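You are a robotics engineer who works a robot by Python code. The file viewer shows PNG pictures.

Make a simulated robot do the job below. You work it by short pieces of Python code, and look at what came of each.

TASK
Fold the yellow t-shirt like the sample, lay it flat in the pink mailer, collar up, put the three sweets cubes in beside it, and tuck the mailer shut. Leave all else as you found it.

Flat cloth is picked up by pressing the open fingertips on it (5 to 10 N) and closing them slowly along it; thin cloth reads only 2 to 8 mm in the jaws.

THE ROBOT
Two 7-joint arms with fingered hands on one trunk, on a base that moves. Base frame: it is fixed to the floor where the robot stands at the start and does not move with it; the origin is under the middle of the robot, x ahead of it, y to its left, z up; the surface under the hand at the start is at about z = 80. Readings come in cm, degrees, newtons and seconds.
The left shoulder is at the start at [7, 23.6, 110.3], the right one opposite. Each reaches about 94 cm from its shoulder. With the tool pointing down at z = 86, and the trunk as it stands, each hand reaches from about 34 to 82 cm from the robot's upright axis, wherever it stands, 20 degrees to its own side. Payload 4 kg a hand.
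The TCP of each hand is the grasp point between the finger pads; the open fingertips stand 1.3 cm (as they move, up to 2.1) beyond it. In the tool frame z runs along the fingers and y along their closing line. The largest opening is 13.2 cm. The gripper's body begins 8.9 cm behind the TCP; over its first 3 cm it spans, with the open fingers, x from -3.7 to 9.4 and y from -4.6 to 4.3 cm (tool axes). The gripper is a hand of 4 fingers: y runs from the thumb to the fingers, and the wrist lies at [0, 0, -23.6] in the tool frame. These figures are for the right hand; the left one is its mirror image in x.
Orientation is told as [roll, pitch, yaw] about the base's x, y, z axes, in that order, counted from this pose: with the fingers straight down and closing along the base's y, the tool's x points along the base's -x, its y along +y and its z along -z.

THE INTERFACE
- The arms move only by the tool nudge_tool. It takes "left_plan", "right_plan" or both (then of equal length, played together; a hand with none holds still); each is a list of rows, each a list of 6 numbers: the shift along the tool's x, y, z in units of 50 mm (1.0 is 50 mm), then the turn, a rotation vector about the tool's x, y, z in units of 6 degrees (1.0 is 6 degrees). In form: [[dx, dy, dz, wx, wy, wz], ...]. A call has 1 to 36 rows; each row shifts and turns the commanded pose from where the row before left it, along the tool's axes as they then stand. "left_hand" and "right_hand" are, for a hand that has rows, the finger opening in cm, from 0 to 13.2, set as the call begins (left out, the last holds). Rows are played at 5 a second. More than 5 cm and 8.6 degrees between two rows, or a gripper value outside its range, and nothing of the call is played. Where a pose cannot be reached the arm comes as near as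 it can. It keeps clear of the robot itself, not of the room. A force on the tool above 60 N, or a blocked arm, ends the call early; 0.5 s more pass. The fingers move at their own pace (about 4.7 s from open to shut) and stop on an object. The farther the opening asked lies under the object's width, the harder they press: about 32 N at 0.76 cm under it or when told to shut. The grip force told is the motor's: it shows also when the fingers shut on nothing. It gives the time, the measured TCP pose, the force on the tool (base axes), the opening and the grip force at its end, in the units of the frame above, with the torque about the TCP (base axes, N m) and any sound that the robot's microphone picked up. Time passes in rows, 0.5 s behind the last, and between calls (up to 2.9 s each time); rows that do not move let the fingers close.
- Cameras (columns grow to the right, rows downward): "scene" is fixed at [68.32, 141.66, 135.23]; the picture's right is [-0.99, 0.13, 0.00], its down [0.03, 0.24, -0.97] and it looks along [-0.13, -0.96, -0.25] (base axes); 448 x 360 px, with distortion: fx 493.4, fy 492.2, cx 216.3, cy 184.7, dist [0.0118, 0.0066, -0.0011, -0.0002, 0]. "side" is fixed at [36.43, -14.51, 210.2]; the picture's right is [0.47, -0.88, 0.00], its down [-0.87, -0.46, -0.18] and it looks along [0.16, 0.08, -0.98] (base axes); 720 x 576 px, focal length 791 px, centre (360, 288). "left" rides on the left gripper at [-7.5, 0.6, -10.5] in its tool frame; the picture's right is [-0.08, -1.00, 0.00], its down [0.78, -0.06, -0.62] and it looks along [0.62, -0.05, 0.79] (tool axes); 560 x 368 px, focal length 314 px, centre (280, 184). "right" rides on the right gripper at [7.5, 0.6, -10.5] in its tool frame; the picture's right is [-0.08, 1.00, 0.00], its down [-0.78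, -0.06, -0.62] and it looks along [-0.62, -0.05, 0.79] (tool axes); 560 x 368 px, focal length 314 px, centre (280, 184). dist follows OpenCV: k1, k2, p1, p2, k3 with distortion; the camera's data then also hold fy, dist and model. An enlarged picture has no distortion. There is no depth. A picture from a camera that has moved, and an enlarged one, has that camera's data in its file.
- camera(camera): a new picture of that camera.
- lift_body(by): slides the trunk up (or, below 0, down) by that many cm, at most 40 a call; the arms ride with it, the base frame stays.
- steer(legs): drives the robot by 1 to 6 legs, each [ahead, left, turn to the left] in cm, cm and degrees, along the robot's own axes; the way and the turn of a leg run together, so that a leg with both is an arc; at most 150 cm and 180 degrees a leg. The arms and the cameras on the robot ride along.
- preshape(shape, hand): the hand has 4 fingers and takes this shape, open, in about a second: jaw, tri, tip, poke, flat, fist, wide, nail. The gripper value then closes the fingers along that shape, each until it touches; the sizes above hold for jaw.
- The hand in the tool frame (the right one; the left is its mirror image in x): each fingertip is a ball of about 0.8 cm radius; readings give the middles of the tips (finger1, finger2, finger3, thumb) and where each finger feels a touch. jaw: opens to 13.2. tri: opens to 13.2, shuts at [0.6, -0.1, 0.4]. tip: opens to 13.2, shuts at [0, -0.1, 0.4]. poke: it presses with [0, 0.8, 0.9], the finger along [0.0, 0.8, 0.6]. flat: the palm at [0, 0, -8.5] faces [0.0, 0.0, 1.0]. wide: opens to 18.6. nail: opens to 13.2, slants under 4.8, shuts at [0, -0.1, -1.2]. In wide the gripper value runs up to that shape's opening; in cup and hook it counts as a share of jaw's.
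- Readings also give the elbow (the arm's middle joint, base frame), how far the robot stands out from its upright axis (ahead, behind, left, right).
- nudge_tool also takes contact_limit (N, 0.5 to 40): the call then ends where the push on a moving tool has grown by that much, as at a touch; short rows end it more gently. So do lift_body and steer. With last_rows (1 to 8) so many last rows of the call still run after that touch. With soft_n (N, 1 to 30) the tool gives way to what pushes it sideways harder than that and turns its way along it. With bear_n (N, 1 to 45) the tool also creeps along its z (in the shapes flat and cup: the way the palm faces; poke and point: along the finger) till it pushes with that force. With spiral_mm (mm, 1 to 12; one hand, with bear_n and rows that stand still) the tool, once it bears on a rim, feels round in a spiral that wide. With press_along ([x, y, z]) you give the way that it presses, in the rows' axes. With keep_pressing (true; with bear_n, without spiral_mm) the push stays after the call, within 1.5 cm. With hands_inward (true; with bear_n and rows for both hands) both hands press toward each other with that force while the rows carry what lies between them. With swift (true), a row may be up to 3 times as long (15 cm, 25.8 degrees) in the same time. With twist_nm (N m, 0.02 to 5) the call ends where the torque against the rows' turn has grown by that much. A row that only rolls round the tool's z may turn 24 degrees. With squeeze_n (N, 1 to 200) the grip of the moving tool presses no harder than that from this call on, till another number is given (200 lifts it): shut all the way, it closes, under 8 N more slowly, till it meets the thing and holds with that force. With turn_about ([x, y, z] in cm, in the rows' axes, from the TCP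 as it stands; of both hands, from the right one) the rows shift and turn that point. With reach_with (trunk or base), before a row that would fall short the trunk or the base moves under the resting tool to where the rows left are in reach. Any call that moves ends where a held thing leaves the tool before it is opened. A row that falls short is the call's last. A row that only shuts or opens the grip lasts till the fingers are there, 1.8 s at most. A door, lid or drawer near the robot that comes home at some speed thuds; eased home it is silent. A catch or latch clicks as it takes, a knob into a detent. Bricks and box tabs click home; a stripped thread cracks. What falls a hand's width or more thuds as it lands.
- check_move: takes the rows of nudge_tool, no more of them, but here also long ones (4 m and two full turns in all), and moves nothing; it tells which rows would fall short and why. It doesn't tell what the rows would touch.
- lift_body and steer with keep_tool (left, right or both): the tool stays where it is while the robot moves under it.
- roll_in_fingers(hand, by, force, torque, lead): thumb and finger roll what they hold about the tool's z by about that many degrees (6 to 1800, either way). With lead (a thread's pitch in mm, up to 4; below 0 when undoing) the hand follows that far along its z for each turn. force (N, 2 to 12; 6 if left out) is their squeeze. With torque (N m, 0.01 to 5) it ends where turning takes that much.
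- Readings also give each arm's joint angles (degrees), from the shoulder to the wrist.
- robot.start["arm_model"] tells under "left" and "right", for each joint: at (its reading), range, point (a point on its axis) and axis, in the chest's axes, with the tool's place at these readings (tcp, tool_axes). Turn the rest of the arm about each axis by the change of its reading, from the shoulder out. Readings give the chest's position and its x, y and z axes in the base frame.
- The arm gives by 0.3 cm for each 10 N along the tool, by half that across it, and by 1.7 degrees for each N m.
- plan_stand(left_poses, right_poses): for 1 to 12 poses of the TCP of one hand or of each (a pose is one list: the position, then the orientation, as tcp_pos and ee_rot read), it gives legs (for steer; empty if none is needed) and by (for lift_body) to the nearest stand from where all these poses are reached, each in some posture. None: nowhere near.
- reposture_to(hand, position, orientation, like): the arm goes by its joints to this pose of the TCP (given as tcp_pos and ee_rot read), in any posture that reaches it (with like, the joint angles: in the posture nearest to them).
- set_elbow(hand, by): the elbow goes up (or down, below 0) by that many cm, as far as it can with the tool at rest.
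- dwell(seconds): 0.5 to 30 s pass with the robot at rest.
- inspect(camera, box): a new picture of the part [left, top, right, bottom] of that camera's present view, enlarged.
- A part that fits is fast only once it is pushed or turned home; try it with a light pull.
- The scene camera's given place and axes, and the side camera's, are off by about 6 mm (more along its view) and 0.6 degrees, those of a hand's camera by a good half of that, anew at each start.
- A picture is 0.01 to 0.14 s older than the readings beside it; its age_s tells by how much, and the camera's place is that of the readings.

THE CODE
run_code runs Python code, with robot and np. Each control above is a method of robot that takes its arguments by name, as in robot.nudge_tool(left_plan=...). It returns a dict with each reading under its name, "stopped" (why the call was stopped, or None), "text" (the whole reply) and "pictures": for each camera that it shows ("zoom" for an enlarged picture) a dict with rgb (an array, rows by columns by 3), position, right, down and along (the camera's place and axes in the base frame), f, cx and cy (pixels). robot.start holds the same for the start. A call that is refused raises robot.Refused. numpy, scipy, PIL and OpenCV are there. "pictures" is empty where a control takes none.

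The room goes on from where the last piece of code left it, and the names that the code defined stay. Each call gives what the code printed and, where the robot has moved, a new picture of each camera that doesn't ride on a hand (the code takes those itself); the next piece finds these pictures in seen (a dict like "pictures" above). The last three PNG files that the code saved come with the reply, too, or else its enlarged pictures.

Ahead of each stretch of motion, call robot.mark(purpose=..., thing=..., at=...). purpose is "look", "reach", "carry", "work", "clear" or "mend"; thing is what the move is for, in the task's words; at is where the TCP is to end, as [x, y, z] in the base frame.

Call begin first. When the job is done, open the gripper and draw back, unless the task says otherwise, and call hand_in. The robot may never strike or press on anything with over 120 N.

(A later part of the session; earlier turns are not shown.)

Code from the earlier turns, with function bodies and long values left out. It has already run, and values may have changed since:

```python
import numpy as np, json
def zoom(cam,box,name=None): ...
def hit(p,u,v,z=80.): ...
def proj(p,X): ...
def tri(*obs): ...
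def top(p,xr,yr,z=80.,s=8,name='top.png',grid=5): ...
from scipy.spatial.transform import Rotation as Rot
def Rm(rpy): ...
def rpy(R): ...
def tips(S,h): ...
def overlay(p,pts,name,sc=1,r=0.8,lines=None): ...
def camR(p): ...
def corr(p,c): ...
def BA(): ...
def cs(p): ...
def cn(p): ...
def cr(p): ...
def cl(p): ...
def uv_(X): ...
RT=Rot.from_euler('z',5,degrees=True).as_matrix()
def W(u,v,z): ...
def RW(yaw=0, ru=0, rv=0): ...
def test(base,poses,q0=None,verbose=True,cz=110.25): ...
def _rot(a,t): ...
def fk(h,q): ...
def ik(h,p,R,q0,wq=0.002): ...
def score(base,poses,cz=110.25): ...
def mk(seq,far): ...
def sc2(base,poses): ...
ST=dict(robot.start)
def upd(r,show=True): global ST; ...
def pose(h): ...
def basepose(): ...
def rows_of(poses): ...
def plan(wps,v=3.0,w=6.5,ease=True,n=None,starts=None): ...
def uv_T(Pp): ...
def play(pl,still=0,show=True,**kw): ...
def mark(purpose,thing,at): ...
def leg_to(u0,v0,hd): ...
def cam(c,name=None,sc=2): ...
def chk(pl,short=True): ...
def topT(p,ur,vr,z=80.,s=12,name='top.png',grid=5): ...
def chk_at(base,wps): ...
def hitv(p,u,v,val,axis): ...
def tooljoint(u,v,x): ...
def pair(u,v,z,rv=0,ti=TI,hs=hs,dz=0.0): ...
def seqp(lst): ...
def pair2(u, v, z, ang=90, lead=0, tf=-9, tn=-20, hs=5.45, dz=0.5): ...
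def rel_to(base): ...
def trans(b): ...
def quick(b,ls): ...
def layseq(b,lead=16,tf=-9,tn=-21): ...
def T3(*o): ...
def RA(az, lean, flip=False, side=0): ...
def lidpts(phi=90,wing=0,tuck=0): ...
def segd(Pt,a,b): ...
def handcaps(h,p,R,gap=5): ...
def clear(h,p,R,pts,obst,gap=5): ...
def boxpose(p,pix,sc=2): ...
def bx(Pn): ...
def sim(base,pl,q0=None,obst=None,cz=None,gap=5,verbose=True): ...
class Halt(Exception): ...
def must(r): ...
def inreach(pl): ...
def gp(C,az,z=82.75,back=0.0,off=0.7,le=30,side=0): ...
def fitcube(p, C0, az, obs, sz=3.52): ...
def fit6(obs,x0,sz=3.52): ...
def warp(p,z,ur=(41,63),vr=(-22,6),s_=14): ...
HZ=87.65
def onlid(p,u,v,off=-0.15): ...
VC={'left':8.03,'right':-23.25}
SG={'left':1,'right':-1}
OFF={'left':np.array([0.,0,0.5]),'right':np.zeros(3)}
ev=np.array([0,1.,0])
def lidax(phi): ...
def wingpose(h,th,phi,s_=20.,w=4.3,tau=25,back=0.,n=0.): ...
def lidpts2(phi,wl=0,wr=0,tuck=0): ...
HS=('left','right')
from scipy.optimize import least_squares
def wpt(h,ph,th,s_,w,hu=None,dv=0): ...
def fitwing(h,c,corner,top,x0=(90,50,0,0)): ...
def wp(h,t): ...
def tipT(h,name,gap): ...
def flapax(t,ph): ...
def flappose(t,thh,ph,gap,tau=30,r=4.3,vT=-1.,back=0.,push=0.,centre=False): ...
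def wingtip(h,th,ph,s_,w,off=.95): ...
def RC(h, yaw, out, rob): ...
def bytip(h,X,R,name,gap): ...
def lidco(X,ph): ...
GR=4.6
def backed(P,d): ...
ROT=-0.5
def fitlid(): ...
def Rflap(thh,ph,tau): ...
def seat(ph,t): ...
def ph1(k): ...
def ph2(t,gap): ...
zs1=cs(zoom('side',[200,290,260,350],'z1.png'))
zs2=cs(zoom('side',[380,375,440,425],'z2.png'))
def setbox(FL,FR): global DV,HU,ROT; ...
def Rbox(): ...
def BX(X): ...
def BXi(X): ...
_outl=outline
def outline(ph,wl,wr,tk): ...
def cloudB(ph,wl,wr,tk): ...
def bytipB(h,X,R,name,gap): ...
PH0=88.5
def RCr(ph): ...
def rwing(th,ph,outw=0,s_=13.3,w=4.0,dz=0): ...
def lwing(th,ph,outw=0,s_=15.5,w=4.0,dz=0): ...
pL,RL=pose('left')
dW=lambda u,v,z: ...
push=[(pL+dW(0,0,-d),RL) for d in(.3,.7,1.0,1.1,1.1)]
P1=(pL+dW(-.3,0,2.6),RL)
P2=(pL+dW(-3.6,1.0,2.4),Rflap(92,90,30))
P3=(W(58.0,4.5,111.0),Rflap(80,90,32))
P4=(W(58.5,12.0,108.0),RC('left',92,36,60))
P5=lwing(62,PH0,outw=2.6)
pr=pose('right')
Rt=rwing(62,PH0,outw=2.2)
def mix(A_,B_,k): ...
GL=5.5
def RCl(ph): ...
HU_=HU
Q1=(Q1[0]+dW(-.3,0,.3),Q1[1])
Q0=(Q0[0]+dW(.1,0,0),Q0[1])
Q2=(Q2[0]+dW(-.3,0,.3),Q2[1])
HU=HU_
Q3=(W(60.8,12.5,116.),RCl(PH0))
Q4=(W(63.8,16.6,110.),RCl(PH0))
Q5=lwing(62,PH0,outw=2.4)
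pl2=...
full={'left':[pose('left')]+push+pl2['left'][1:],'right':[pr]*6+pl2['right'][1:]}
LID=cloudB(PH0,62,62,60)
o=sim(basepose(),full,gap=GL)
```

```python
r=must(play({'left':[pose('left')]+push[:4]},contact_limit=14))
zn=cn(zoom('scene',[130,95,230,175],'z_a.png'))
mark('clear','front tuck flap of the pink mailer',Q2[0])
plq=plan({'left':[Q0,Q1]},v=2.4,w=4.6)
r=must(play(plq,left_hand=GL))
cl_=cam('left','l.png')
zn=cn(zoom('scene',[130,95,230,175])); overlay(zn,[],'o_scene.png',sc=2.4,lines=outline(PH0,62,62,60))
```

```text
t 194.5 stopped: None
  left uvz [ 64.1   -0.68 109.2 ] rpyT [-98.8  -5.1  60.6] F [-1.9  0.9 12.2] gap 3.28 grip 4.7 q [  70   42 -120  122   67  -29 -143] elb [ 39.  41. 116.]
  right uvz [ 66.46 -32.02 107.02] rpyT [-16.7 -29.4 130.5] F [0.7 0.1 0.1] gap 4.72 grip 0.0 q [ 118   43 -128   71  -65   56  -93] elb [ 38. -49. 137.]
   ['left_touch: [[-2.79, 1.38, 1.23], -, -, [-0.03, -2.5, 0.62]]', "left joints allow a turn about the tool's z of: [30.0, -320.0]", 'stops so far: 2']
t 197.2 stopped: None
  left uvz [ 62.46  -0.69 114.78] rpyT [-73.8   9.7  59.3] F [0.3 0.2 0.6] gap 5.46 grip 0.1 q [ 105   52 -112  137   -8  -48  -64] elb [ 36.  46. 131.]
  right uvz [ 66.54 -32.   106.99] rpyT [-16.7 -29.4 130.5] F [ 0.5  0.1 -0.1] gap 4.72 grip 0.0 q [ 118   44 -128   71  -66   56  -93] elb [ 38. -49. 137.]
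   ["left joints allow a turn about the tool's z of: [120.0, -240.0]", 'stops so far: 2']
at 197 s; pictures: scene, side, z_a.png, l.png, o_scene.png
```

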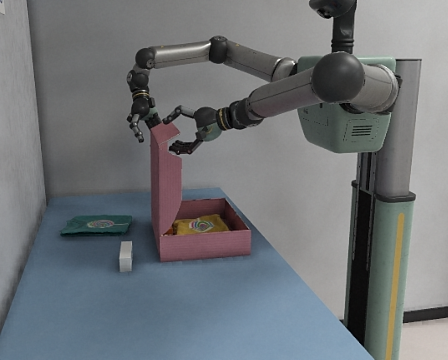

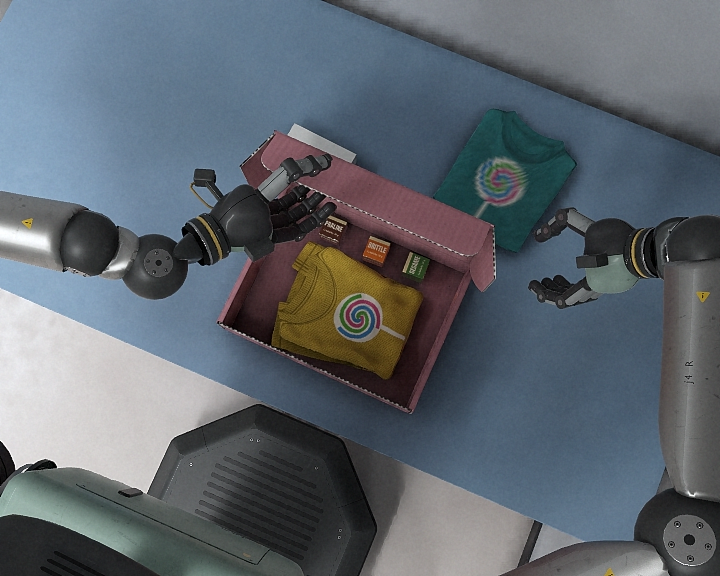

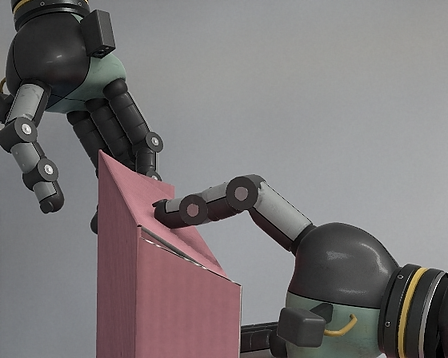

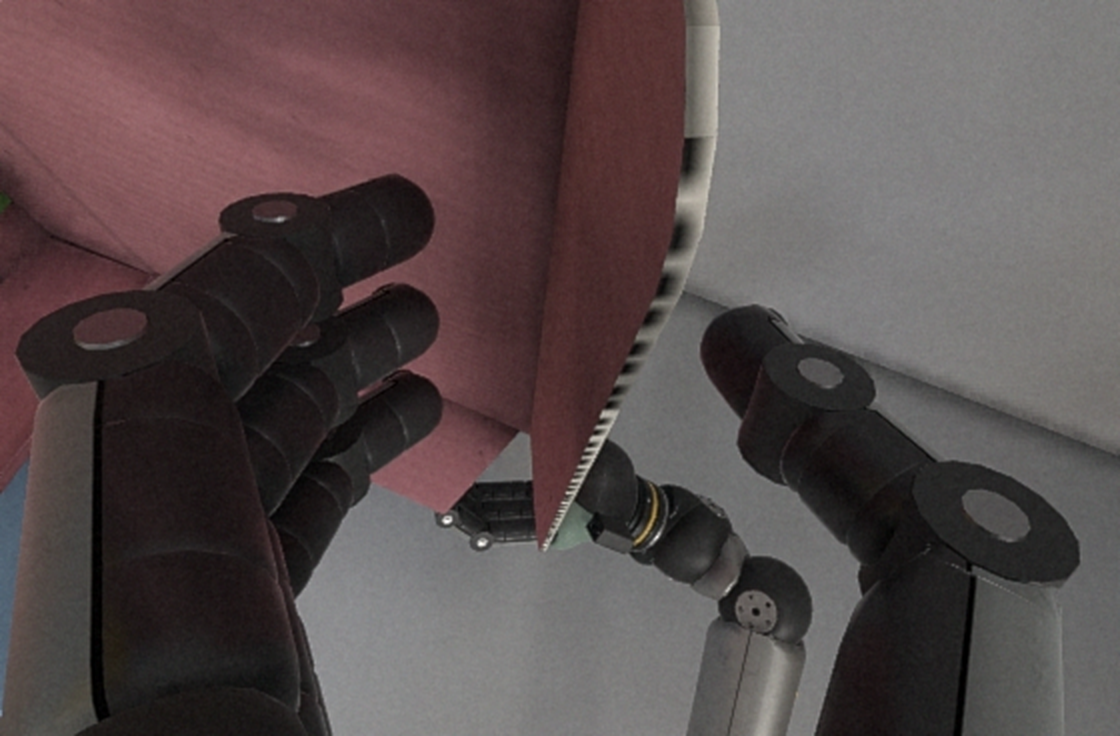

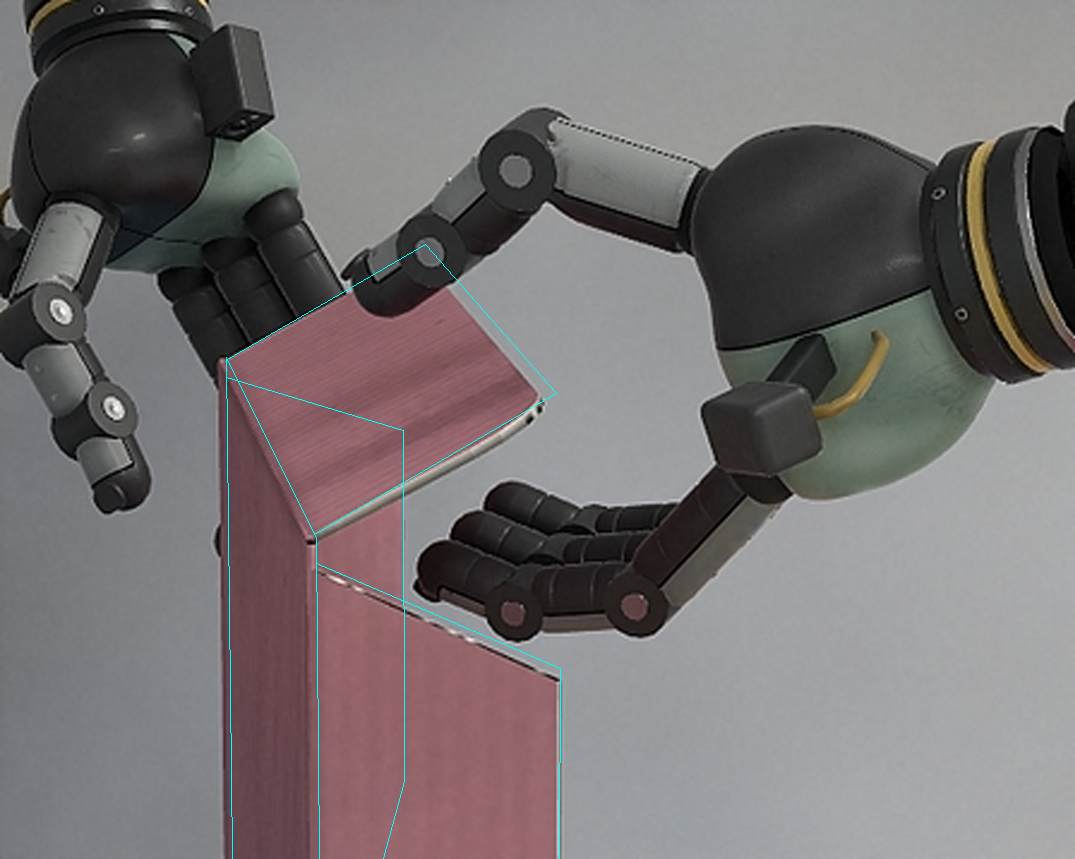

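```python
PH0=88.7
pr=pose('right'); Rt=rwing(62,PH0,outw=2.0); Q5=lwing(62,PH0,outw=2.2)
pl=plan({'left':[Q2,Q3,Q4,Q5],'right':[pr,mix(pr,Rt,.3),mix(pr,Rt,.65),Rt]},v=2.6,w=5)
inreach(pl); LID=cloudB(PH0,62,62,61); o=sim(basepose(),pl,gap=GL)
mark('reach','side wings of the pink mailer',lwing(62,PH0)[0])
r=must(play(pl))
cl_=cam('left'); cr_=cam('right')
O=outline(PH0,62,62,61)
def dens(O): return [np.concatenate([np.linspace(l[i],l[i+1],8) for i in range(len(l)-1)]) for l in O]
def ovl(c,O,name,sc=2):
    L=[]
    for l in dens(O):
        ok=((l-c['position'])@np.array(c['along']))>2
        seg=[]
        for X,k in zip(l,ok):
            if k: seg.append(X)
            else:
                if len(seg)>1: L.append(np.array(seg))
                seg=[]
        if len(seg)>1: L.append(np.array(seg))
    overlay(c,[],name,sc=sc,lines=L)
ovl(cl_,O,'l.png'); ovl(cr_,O,'r.png')
zs=cs(zoom('side',[180,80,560,430])); overlay(zs,list(tips(ST,'left'))+list(tips(ST,'right')),'o_side.png',sc=1.6,lines=O)
```

```text
check: ['every row is in reach']
left maxerr 0.0 arm clr 14.0 hand clr 2.0 min elbow v 46 end q [ 105.   66. -117.  109.  -20.   12.  -57.] elb [ 29.  51. 129.]
right maxerr 0.0 arm clr 16.1 hand clr 1.9 min elbow v -49 end q [ 106.   43. -123.   69.  -52.   59. -101.] elb [ 39. -49. 132.]
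t 200.8 stopped: None
  left uvz [ 67.94  15.07 104.92] rpyT [-49.6  31.4  59.2] F [0.9 0.6 0.8] gap 5.46 grip 0.1 q [ 106   67 -117  110  -20   11  -58] elb [ 29.  51. 129.]
  right uvz [ 67.34 -27.43 101.42] rpyT [-31.4 -30.5 148.8] F [0.6 0.2 0.5] gap 4.72 grip 0.0 q [ 107   45 -122   71  -52   57 -100] elb [ 39. -50. 132.]
   ["left joints allow a turn about the tool's z of: [120.0, -230.0]", "right joints allow a turn about the tool's z of: [290.0, -90.0]", 'stops so far: 2']
at 201 s; pictures: scene, side, l.png, r.png, o_side.png
```

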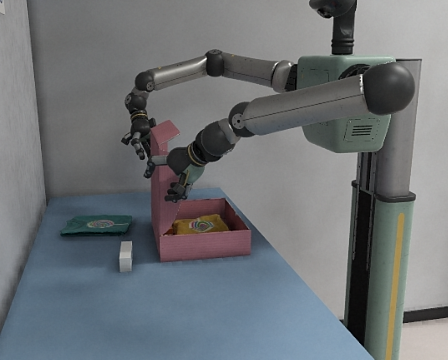

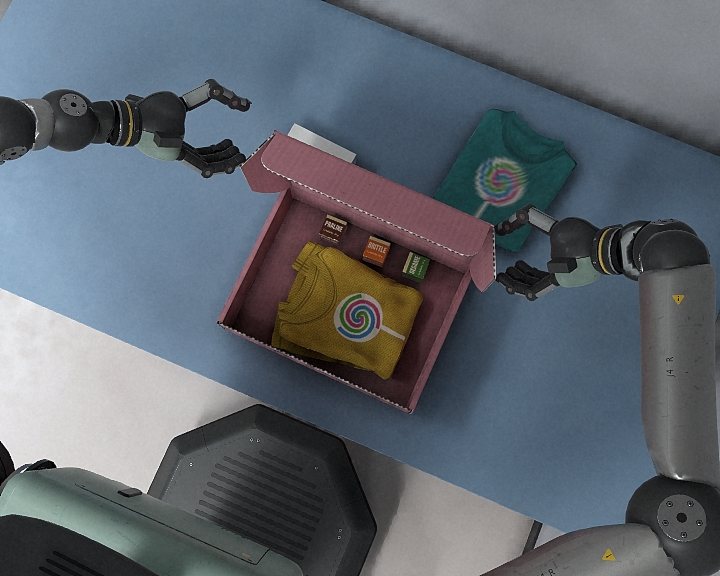

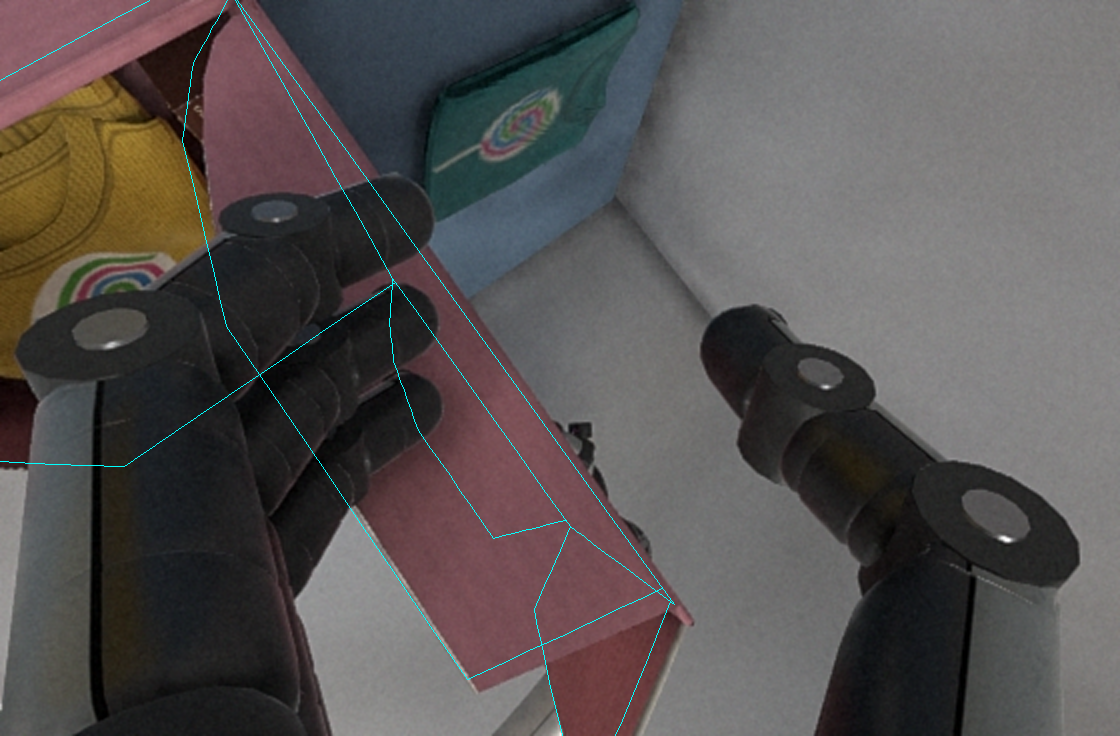

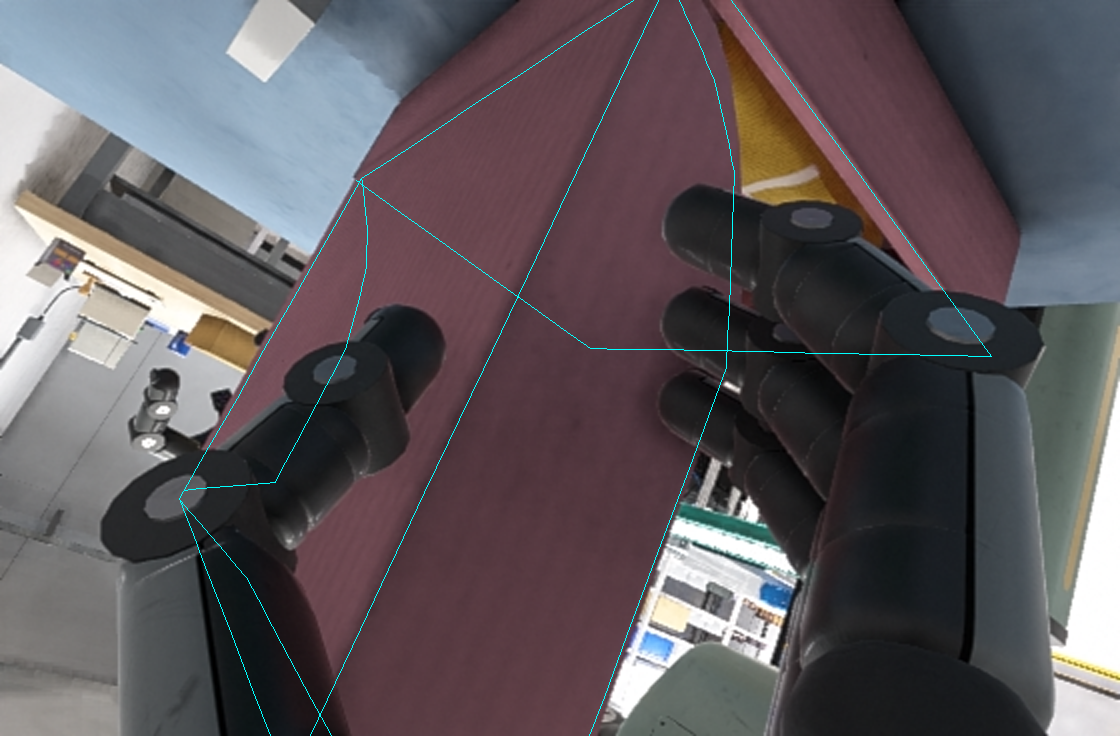

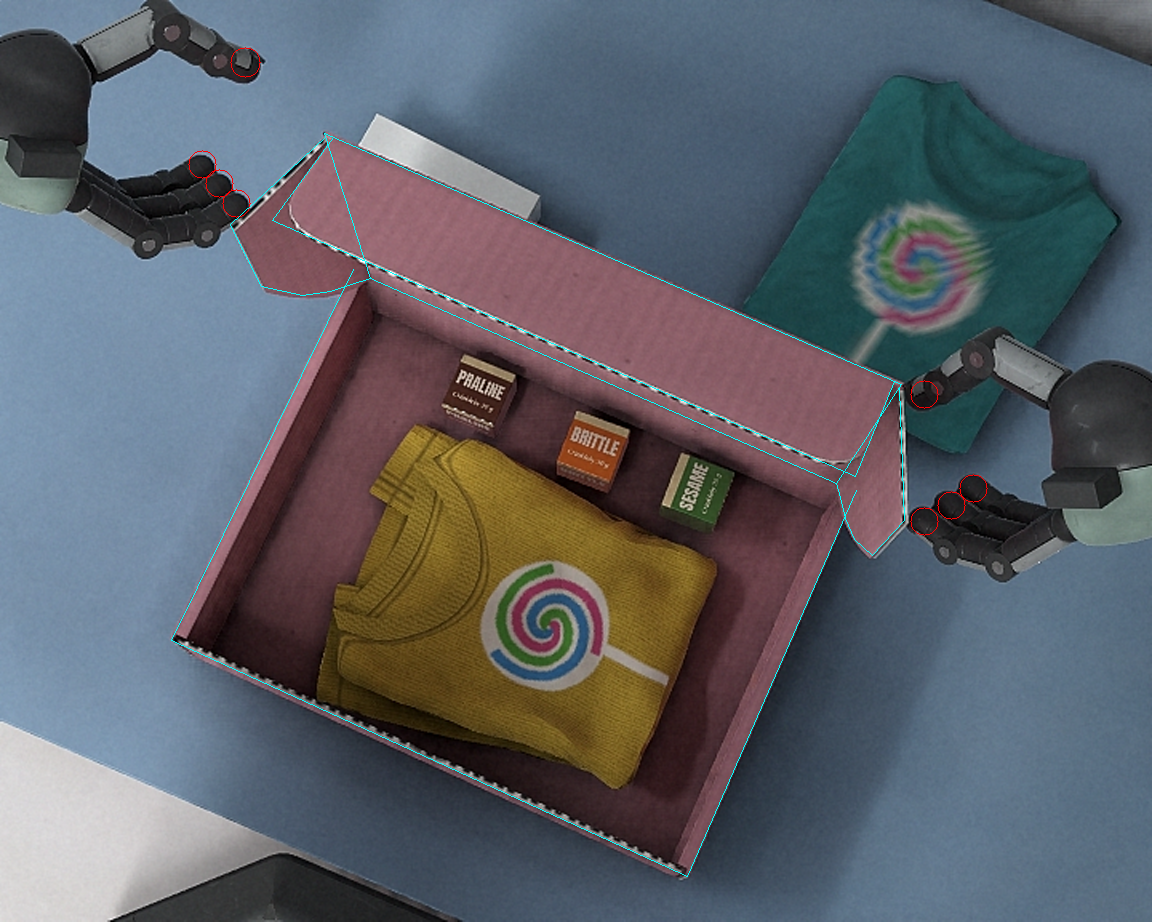

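```python
seq=[(62,PH0,1.6),(62,PH0,1.0),(62,PH0,.4),(64,PH0,0),(70,88,0),(77,86.5,0),(84,84.5,0),(91,82,0),(97,79,0),(102,75.5,0),(105,71.5,0),(105,67,0),(105,62.5,0),(105,58.5,0),(105,56,0)]
pl={'left':[pose('left')]+[lwing(th,ph,outw=o_*1.1) for th,ph,o_ in seq],'right':[pose('right')]+[rwing(th,ph,outw=o_) for th,ph,o_ in seq]}
rest=[(105,p_) for p_ in(50,44,38,32)]+[(102,27),(98,23),(95,20)]
full={'left':pl['left']+[lwing(*a) for a in rest],'right':pl['right']+[rwing(*a) for a in rest]}
inreach(full); o=sim(basepose(),full,gap=5)
mark('work','lid of the pink mailer',rwing(95,20)[0])
r=must(play(pl,contact_limit=10))
cl_=cam('left'); cr_=cam('right'); O=outline(56,105,105,61)
ovl(cl_,O,'l.png'); ovl(cr_,O,'r.png')
zn=cn(zoom('scene',[130,130,280,275])); overlay(zn,[],'o_scene.png',sc=2.4,lines=O)
```

```text
check: ['every row is in reach']
left maxerr 0.0 arm clr 14.5 hand clr -0.8 min elbow v 50 end q [  92.   67. -125.  125.  -11.  -12.  -62.] elb [ 28.  51. 125.]
right maxerr 0.0 arm clr 7.9 hand clr -1.0 min elbow v -58 end q [  97.   67. -120.  116.  -31.    6. -104.] elb [ 29. -58. 127.]
t 206.6 stopped: None
  left uvz [59.07 10.21 99.95] rpyT [-45.   30.7  63. ] F [-0.3  1.5  0.2] gap 5.5 grip 0.0 q [ 101   70 -119  127  -20   -6  -56] elb [ 28.  52. 128.]
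  right uvz [ 59.76 -22.4   97.88] rpyT [-35.3 -18.3 150.9] F [ 0.8 -1.5  3.4] gap 4.6 grip 0.1 q [ 103   61 -114  104  -44   28  -93] elb [ 33. -56. 130.]
   ['left_touch: [-, -, [2.79, 3.5, 1.36], -]', 'right_touch: [-, -, [-2.57, 2.68, 1.01], [-0.5, -2.69, 0.6]]', "left joints allow a turn about the tool's z of: [120.0, -230.0]", "right joints allow a turn about the tool's z of: [270.0, -90.0]", 'stops so far: 2']
at 207 s; pictures: scene, side, l.png, r.png, o_scene.png
```

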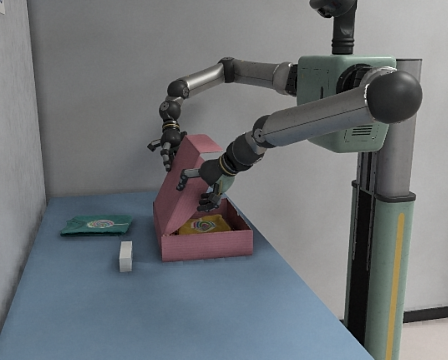

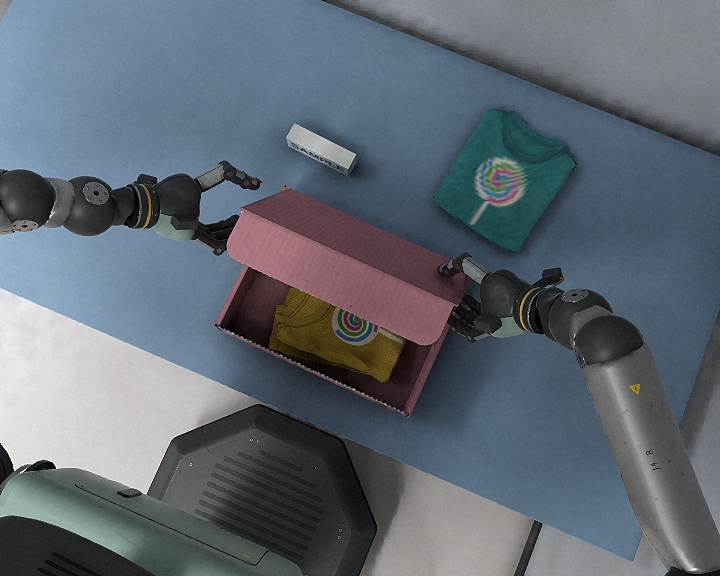

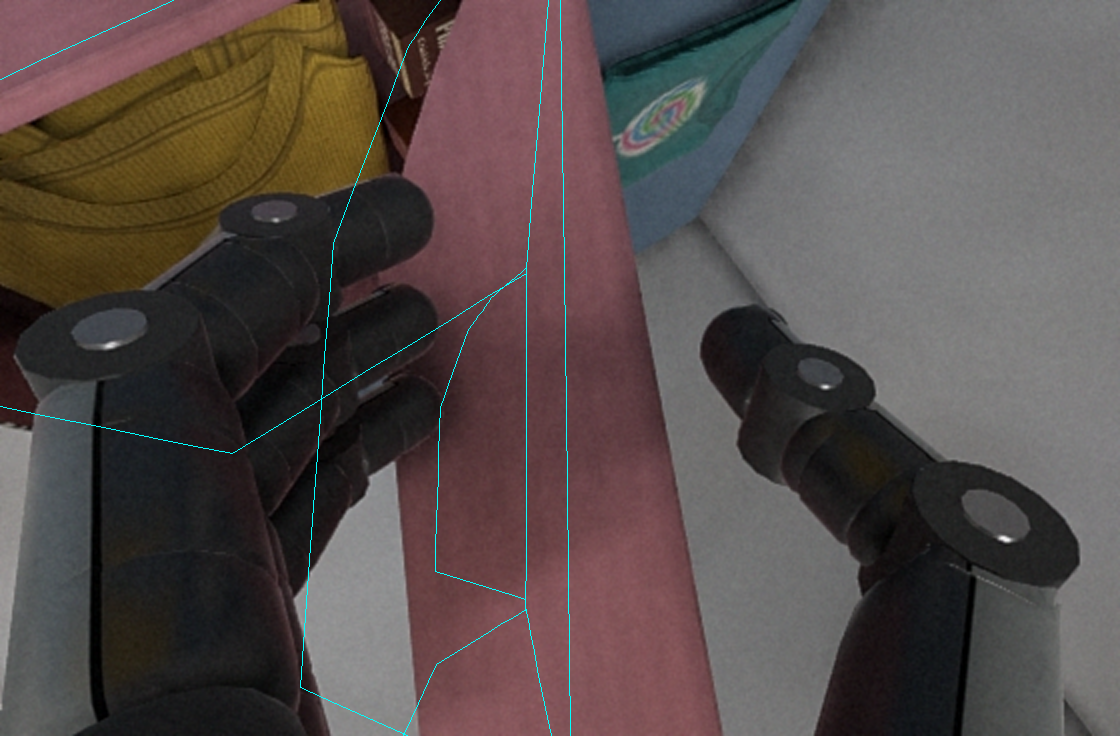

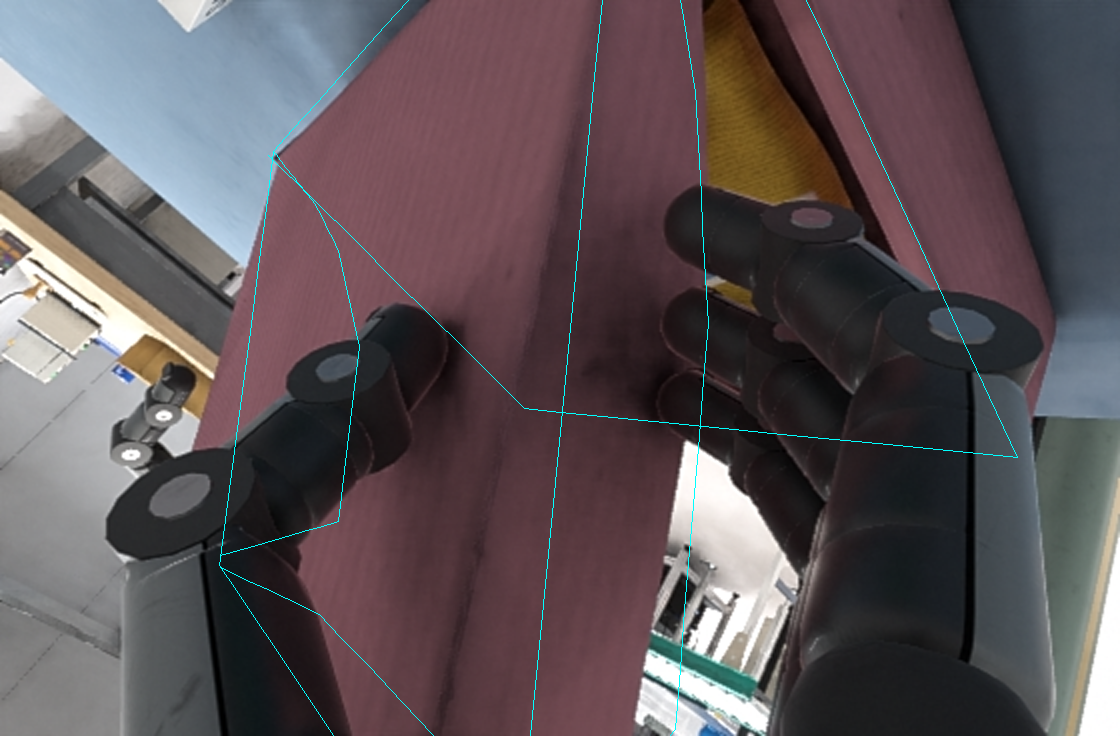

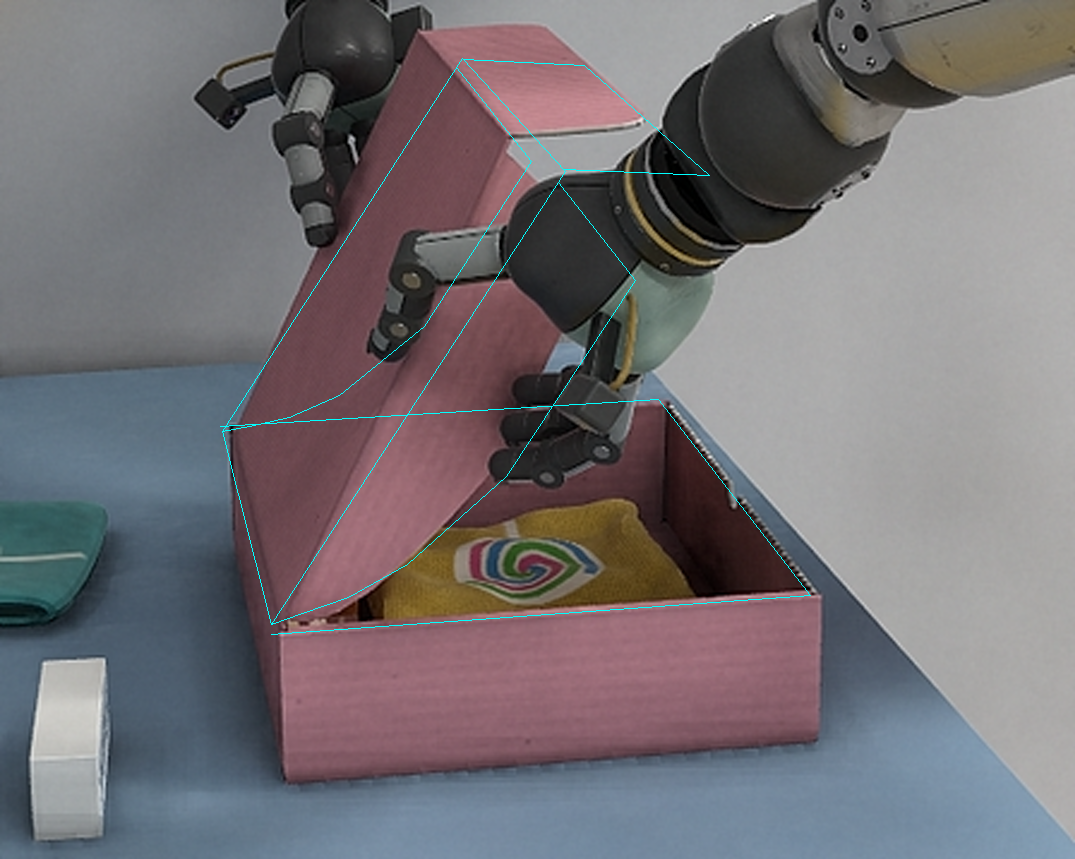

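```python
zs1=cs(zoom('side',[200,290,260,350],'z1.png')); zs2=cs(zoom('side',[380,375,440,425],'z2.png'))
zs=cs(zoom('side',[180,140,520,430],'z3.png'))
```

```text
at 207 s; pictures: z1.png, z2.png, z3.png
```

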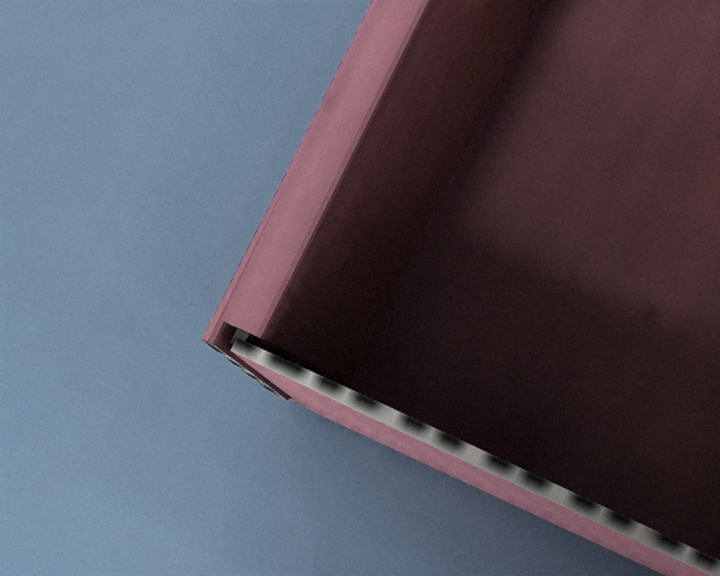

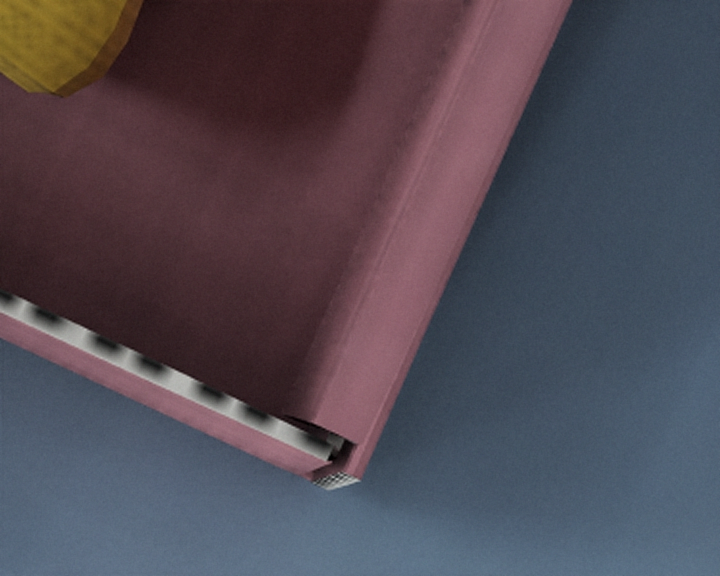

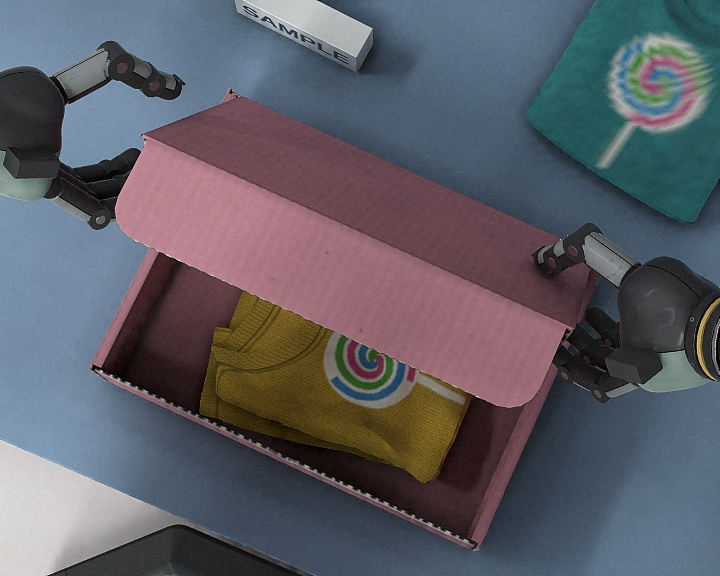

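```python
setbox(uv_(hit(zs1,204,341,87.62)),uv_(hit(zs2,360,481,87.62)))
def f(x):
    O=outline(x[0],100,100,61)
    return np.r_[proj(zs,O[2][1])-[142,136],proj(zs,O[2][2])-[574,326],proj(zn,O[2][1])-np.array([510,137])/2.4,proj(zn,O[2][2])-np.array([420,30])/2.4]
s_=least_squares(f,[64]); phi=s_.x[0]; print(phi,s_.fun.round(1))
for h in HS:
    for nm,T_ in zip(('f1','f2','f3','th'),uv_T(tips(ST,h))):
        c=lidco(BXi(T_-OFF[h]),phi); print(h,nm,'s %.2f  vout %.2f  n %.2f'%(c[0],SG[h]*(c[1]-VC[h]),c[2]))
O=outline(phi,100,100,61); ovl(cl_,O,'l.png'); ovl(cr_,O,'r.png'); overlay(zn,[],'o_scene.png',sc=2.4,lines=O)
print(ST['right_torque'],ST['left_torque'])
```

```text
HU 66.74 DV -0.05 ROT -1.68 width 33.84
64.22426684212695 [ 0.9 -1.6 -0.8  2.5 -0.4 -0.7 -0.5 -0.7]
left f1 s 11.65  vout 3.39  n 5.33
left f2 s 13.12  vout 1.60  n 5.56
left f3 s 14.59  vout -0.20  n 5.81
left th s 14.69  vout 1.85  n -1.40
right f1 s 9.43  vout 1.95  n 2.42
right f2 s 10.92  vout 1.04  n 3.85
right f3 s 12.36  vout -0.07  n 5.29
right th s 12.63  vout -3.05  n -0.85
[0.0, -0.06, -0.02] [0.01, 0.01, -0.06]
at 207 s; pictures: l.png, r.png, o_scene.png
```

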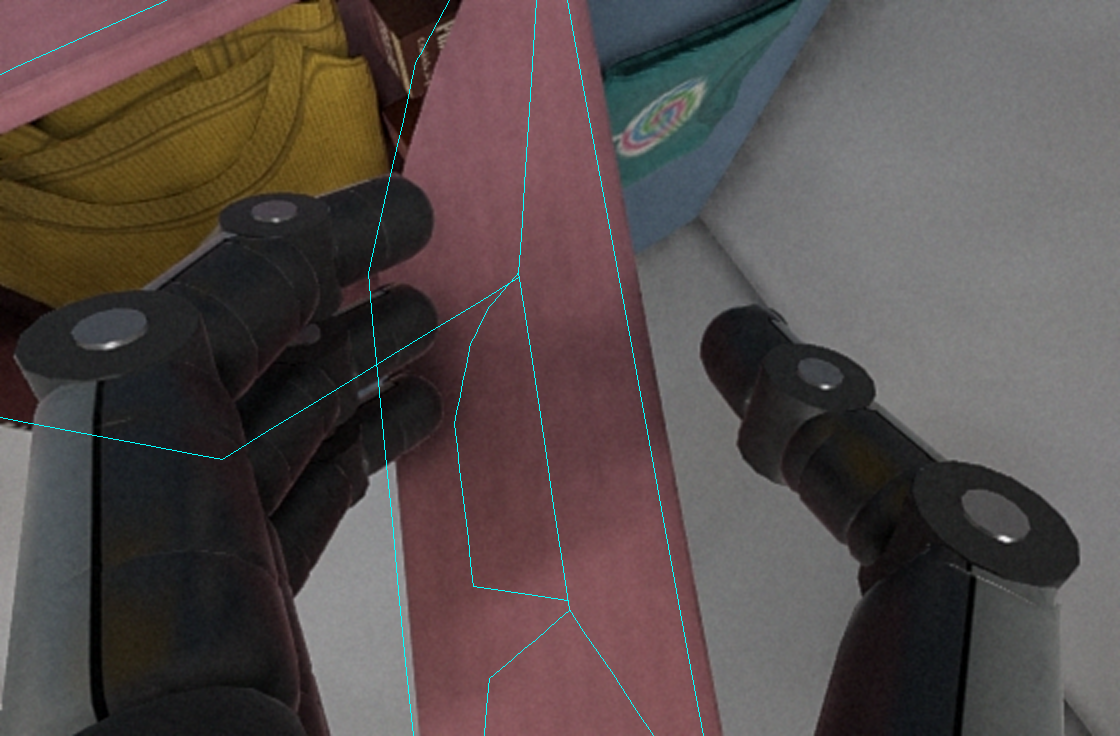

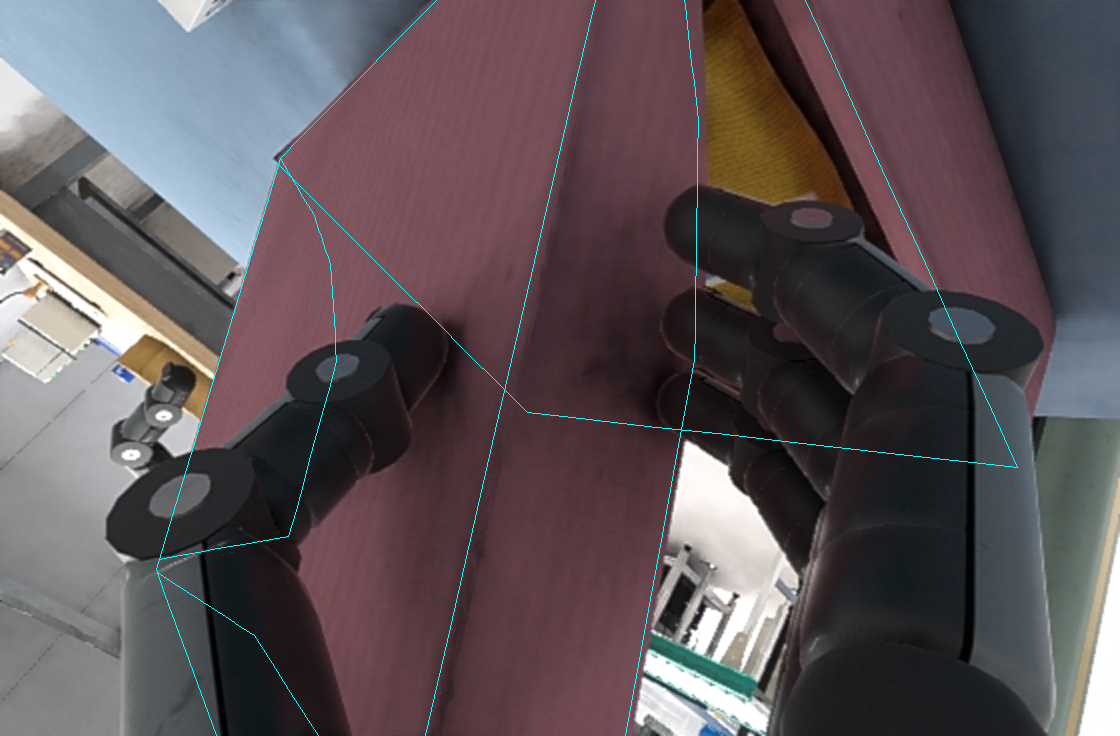

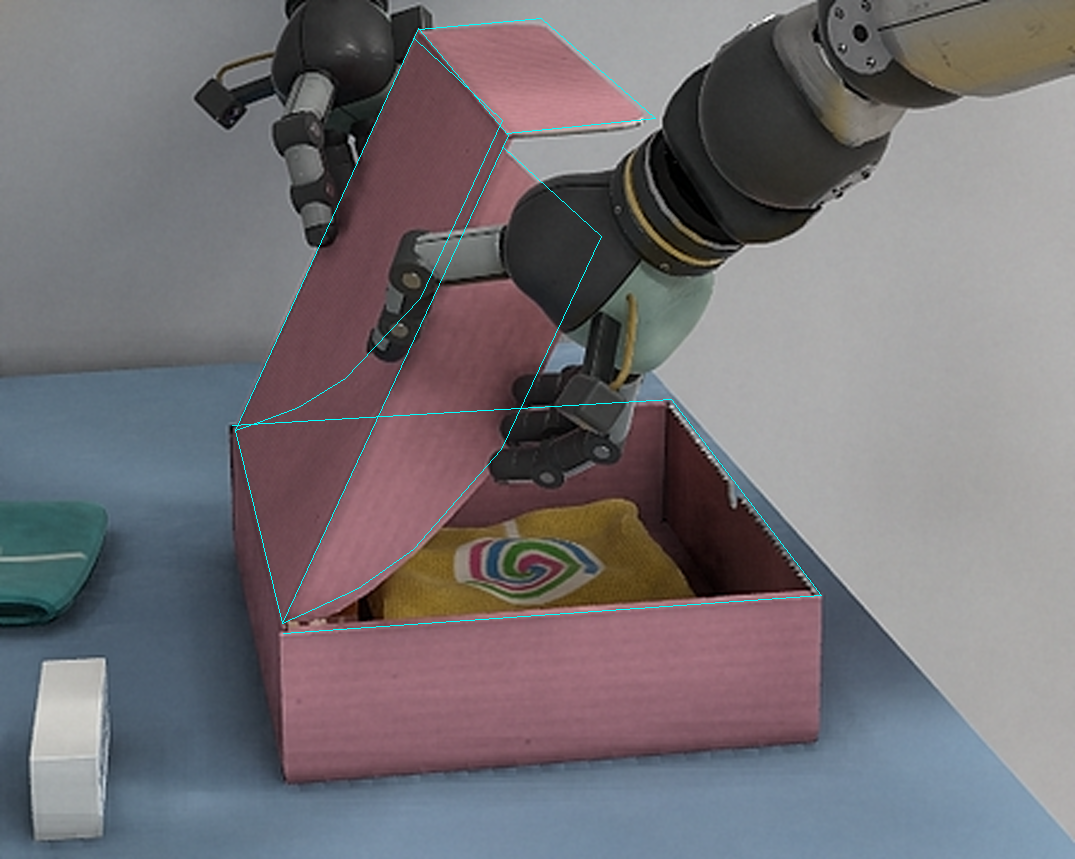

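```python
Rr0=pose('right')[1]; Rl0=pose('left')[1]
def lidX(s_,v,n,ph): es,en=lidax(ph); return np.array([HU,v,HZ])+s_*es+n*en
def rpose(R,ph,sth,vf3,nth=-.85):
    # thumb on the lid at sth, finger3 at vf3 outward of the crease
    p=RT@(BX(lidX(sth,0,nth,ph)))-R@tipT('right','th',GR)
    f3=BXi(uv_(p+R@tipT('right','f3',GR))); dv=(VC['right']-vf3)-f3[1]
    return (p+RT@(Rbox()@ev)*dv,R)
def rinfo(P,ph):
    return {k:np.r_[lidco(BXi(uv_(P[0]+P[1]@tipT('right',k,GR))),ph),uv_(P[0]+P[1]@tipT('right',k,GR))[2]].round(1).tolist() for k in('f2','f3','th')}
for yaw,out,rob in((145,35,17),(145,35,22),(140,30,22),(135,28,20),(130,25,20),(135,25,25),(130,30,15),(140,35,15),(130,22,25)):
    R=Rbox()@RC('right',yaw,out,rob); P=rpose(R,19,12.4,.55)
    pp=plan({'right':[P]},v=1.5); o=test(basepose(),pp,q0={'right':ST['right_joint angles']},verbose=False,cz=ST['chest position'][2])
    print(yaw,out,rob,rinfo(P,19),o['right'][-1][3][3].round(0),o['right'][-1][0].round(0))
```

```text
145 35 17 {'f2': [13.6, -24.9, 3.8, 88.5], 'f3': [15.5, -23.8, 4.2, 88.7], 'th': [12.4, -20.7, -0.9, 92.5]} [ 27. -59. 126.] [  96.   71. -120.  121.  -32.    3. -104.]
145 35 22 {'f2': [13.1, -24.9, 3.8, 88.3], 'f3': [15.1, -23.8, 4.5, 88.3], 'th': [12.4, -20.7, -0.9, 92.5]} [ 26. -59. 126.] [  94.   73. -120.  123.  -28.   -2. -108.]
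140 30 22 {'f2': [13.8, -25.1, 3.7, 88.6], 'f3': [15.7, -23.8, 4.3, 88.7], 'th': [12.4, -20.9, -0.9, 92.5]} [ 26. -59. 126.] [  96.   72. -120.  126.  -33.   -8.  -99.]
135 28 20 {'f2': [14.5, -25.2, 3.7, 88.9], 'f3': [16.3, -23.8, 4.1, 89.1], 'th': [12.4, -21.3, -0.9, 92.5]} [ 27. -59. 127.] [  98.   71. -119.  127.  -36.   -8.  -91.]
130 25 20 {'f2': [15.0, -25.4, 3.6, 89.1], 'f3': [16.7, -23.8, 4.0, 89.3], 'th': [12.4, -21.7, -0.9, 92.5]} [ 27. -58. 127.] [  98.   70. -119.  128.  -40.  -11.  -83.]
135 25 25 {'f2': [14.3, -25.3, 3.7, 88.8], 'f3': [15.9, -23.8, 4.3, 88.7], 'th': [12.4, -21.2, -0.9, 92.5]} [ 27. -59. 126.] [  97.   71. -120.  130.  -35.  -16.  -92.]
130 30 15 {'f2': [15.2, -25.3, 3.6, 89.2], 'f3': [17.0, -23.8, 3.7, 89.7], 'th': [12.4, -21.8, -0.9, 92.5]} [ 27. -59. 127.] [  98.   70. -118.  124.  -39.   -0.  -84.]
140 35 15 {'f2': [14.2, -25.0, 3.8, 88.7], 'f3': [16.1, -23.8, 4.1, 89.0], 'th': [12.4, -21.1, -0.9, 92.5]} [ 27. -59. 126.] [  96.   71. -119.  121.  -34.    4.  -97.]
130 22 25 {'f2': [14.8, -25.4, 3.7, 89.0], 'f3': [16.3, -23.8, 4.2, 89.0], 'th': [12.4, -21.7, -0.9, 92.5]} [ 27. -58. 127.] [  98.   70. -119.  131.  -38.  -19.  -84.]
at 207 s; pictures: none, as the robot has not moved
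```

```python
r=must(upd(robot.set_elbow(hand='right',by=8)))
Rend=Rbox()@RC('right',145,34,22)
pr=pose('right'); pl_=pose('left')
def rl(ph):
    k=(64.2-ph)/(64.2-19); R=mix((pr[0],pr[1]),(pr[0],Rend),k)[1]
    vf=np.interp(ph,[19,22,30,64.2],[.55,.35,-.1,-.07])
    return rpose(R,ph,12.63-.3*k,vf)
def ll(ph):
    k=(64.2-ph)/(64.2-19); R=mix((pl_[0],pl_[1]),(pl_[0],Rbox()@RCl(20)),k)[1]
    n=np.interp(ph,[19,45,64.2],[4.0,4.2,5.81]); s_=np.interp(ph,[19,45,64.2],[16,15.2,14.59]); vo=np.interp(ph,[19,22,30,45,64.2],[.7,.4,-.05,-.1,-.2])
    return (RT@(BX(lidX(s_,VC['left']+vo,n,ph))+OFF['left'])-R@tipT('left','f3',GL),R)
print(uv_(rl(64.2)[0]),uv_(pr[0]),uv_(ll(64.2)[0]),uv_(pl_[0]))
PHS=[63,60.5,57,53.5,50,46.5,43,39.5,36,33,31]
for ph in PHS[::2]+[25,19]: print(ph,rinfo(rl(ph),ph))
full={'left':[pl_]+[ll(p) for p in PHS+[28,25,22,19]],'right':[pr]+[rl(p) for p in PHS+[28,25,22,19]]}
inreach(full); o=sim(basepose(),full,gap=5)
```

```text
t 208.0 stopped: None
  left uvz [59.09 10.23 99.96] rpyT [-45.   30.7  63. ] F [-0.4  1.6 -0.5] gap 5.46 grip 0.1 q [ 103   69 -121  127  -19   -5  -55] elb [ 28.  52. 128.]
  right uvz [ 59.76 -22.31  97.88] rpyT [-35.2 -17.9 150.7] F [ 1.3 -0.4  2.9] gap 4.6 grip 0.0 q [ 124   52 -147  107  -20   31  -83] elb [ 34. -53. 137.]
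   ['left_touch: [-, -, [2.84, 3.63, 1.5], -]', 'right_touch: [-, -, [-2.49, 2.67, 0.91], [-0.47, -2.71, 0.55]]', 'stops so far: 2']
[ 59.81 -22.37  97.91] [ 59.76 -22.31  97.88] [ 59.1   10.18 100.02] [59.09 10.23 99.96]
63 {'f2': [11.0, -24.2, 3.8, 95.7], 'f3': [12.5, -23.2, 5.2, 96.4], 'th': [12.6, -20.2, -0.9, 99.3]}
57 {'f2': [11.3, -24.2, 3.8, 95.0], 'f3': [12.8, -23.2, 5.2, 95.6], 'th': [12.6, -20.2, -0.9, 98.7]}
50 {'f2': [11.6, -24.2, 3.9, 94.0], 'f3': [13.3, -23.2, 5.1, 94.5], 'th': [12.5, -20.1, -0.9, 97.8]}
43 {'f2': [12.0, -24.2, 3.9, 92.9], 'f3': [13.7, -23.2, 5.0, 93.3], 'th': [12.5, -20.1, -0.9, 96.8]}
36 {'f2': [12.3, -24.2, 3.9, 91.7], 'f3': [14.1, -23.2, 4.9, 92.0], 'th': [12.4, -20.1, -0.9, 95.7]}
31 {'f2': [12.6, -24.2, 3.9, 90.8], 'f3': [14.4, -23.2, 4.8, 90.9], 'th': [12.4, -20.0, -0.9, 94.8]}
25 {'f2': [12.8, -24.5, 3.9, 89.6], 'f3': [14.7, -23.4, 4.6, 89.7], 'th': [12.4, -20.3, -0.9, 93.6]}
19 {'f2': [13.1, -24.9, 3.8, 88.4], 'f3': [15.0, -23.8, 4.5, 88.3], 'th': [12.3, -20.6, -0.9, 92.5]}
check: ['every row is in reach']
left maxerr 0.0 arm clr 15.5 hand clr -0.6 min elbow v 52 end q [  92.   68. -127.  127.  -11.  -12.  -63.] elb [ 28.  52. 125.]
right maxerr 0.0 arm clr 8.3 hand clr -0.8 min elbow v -58 end q [ 115.   66. -146.  124.  -17.   -2. -104.] elb [ 28. -58. 131.]
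at 208 s; pictures: scene, side
```

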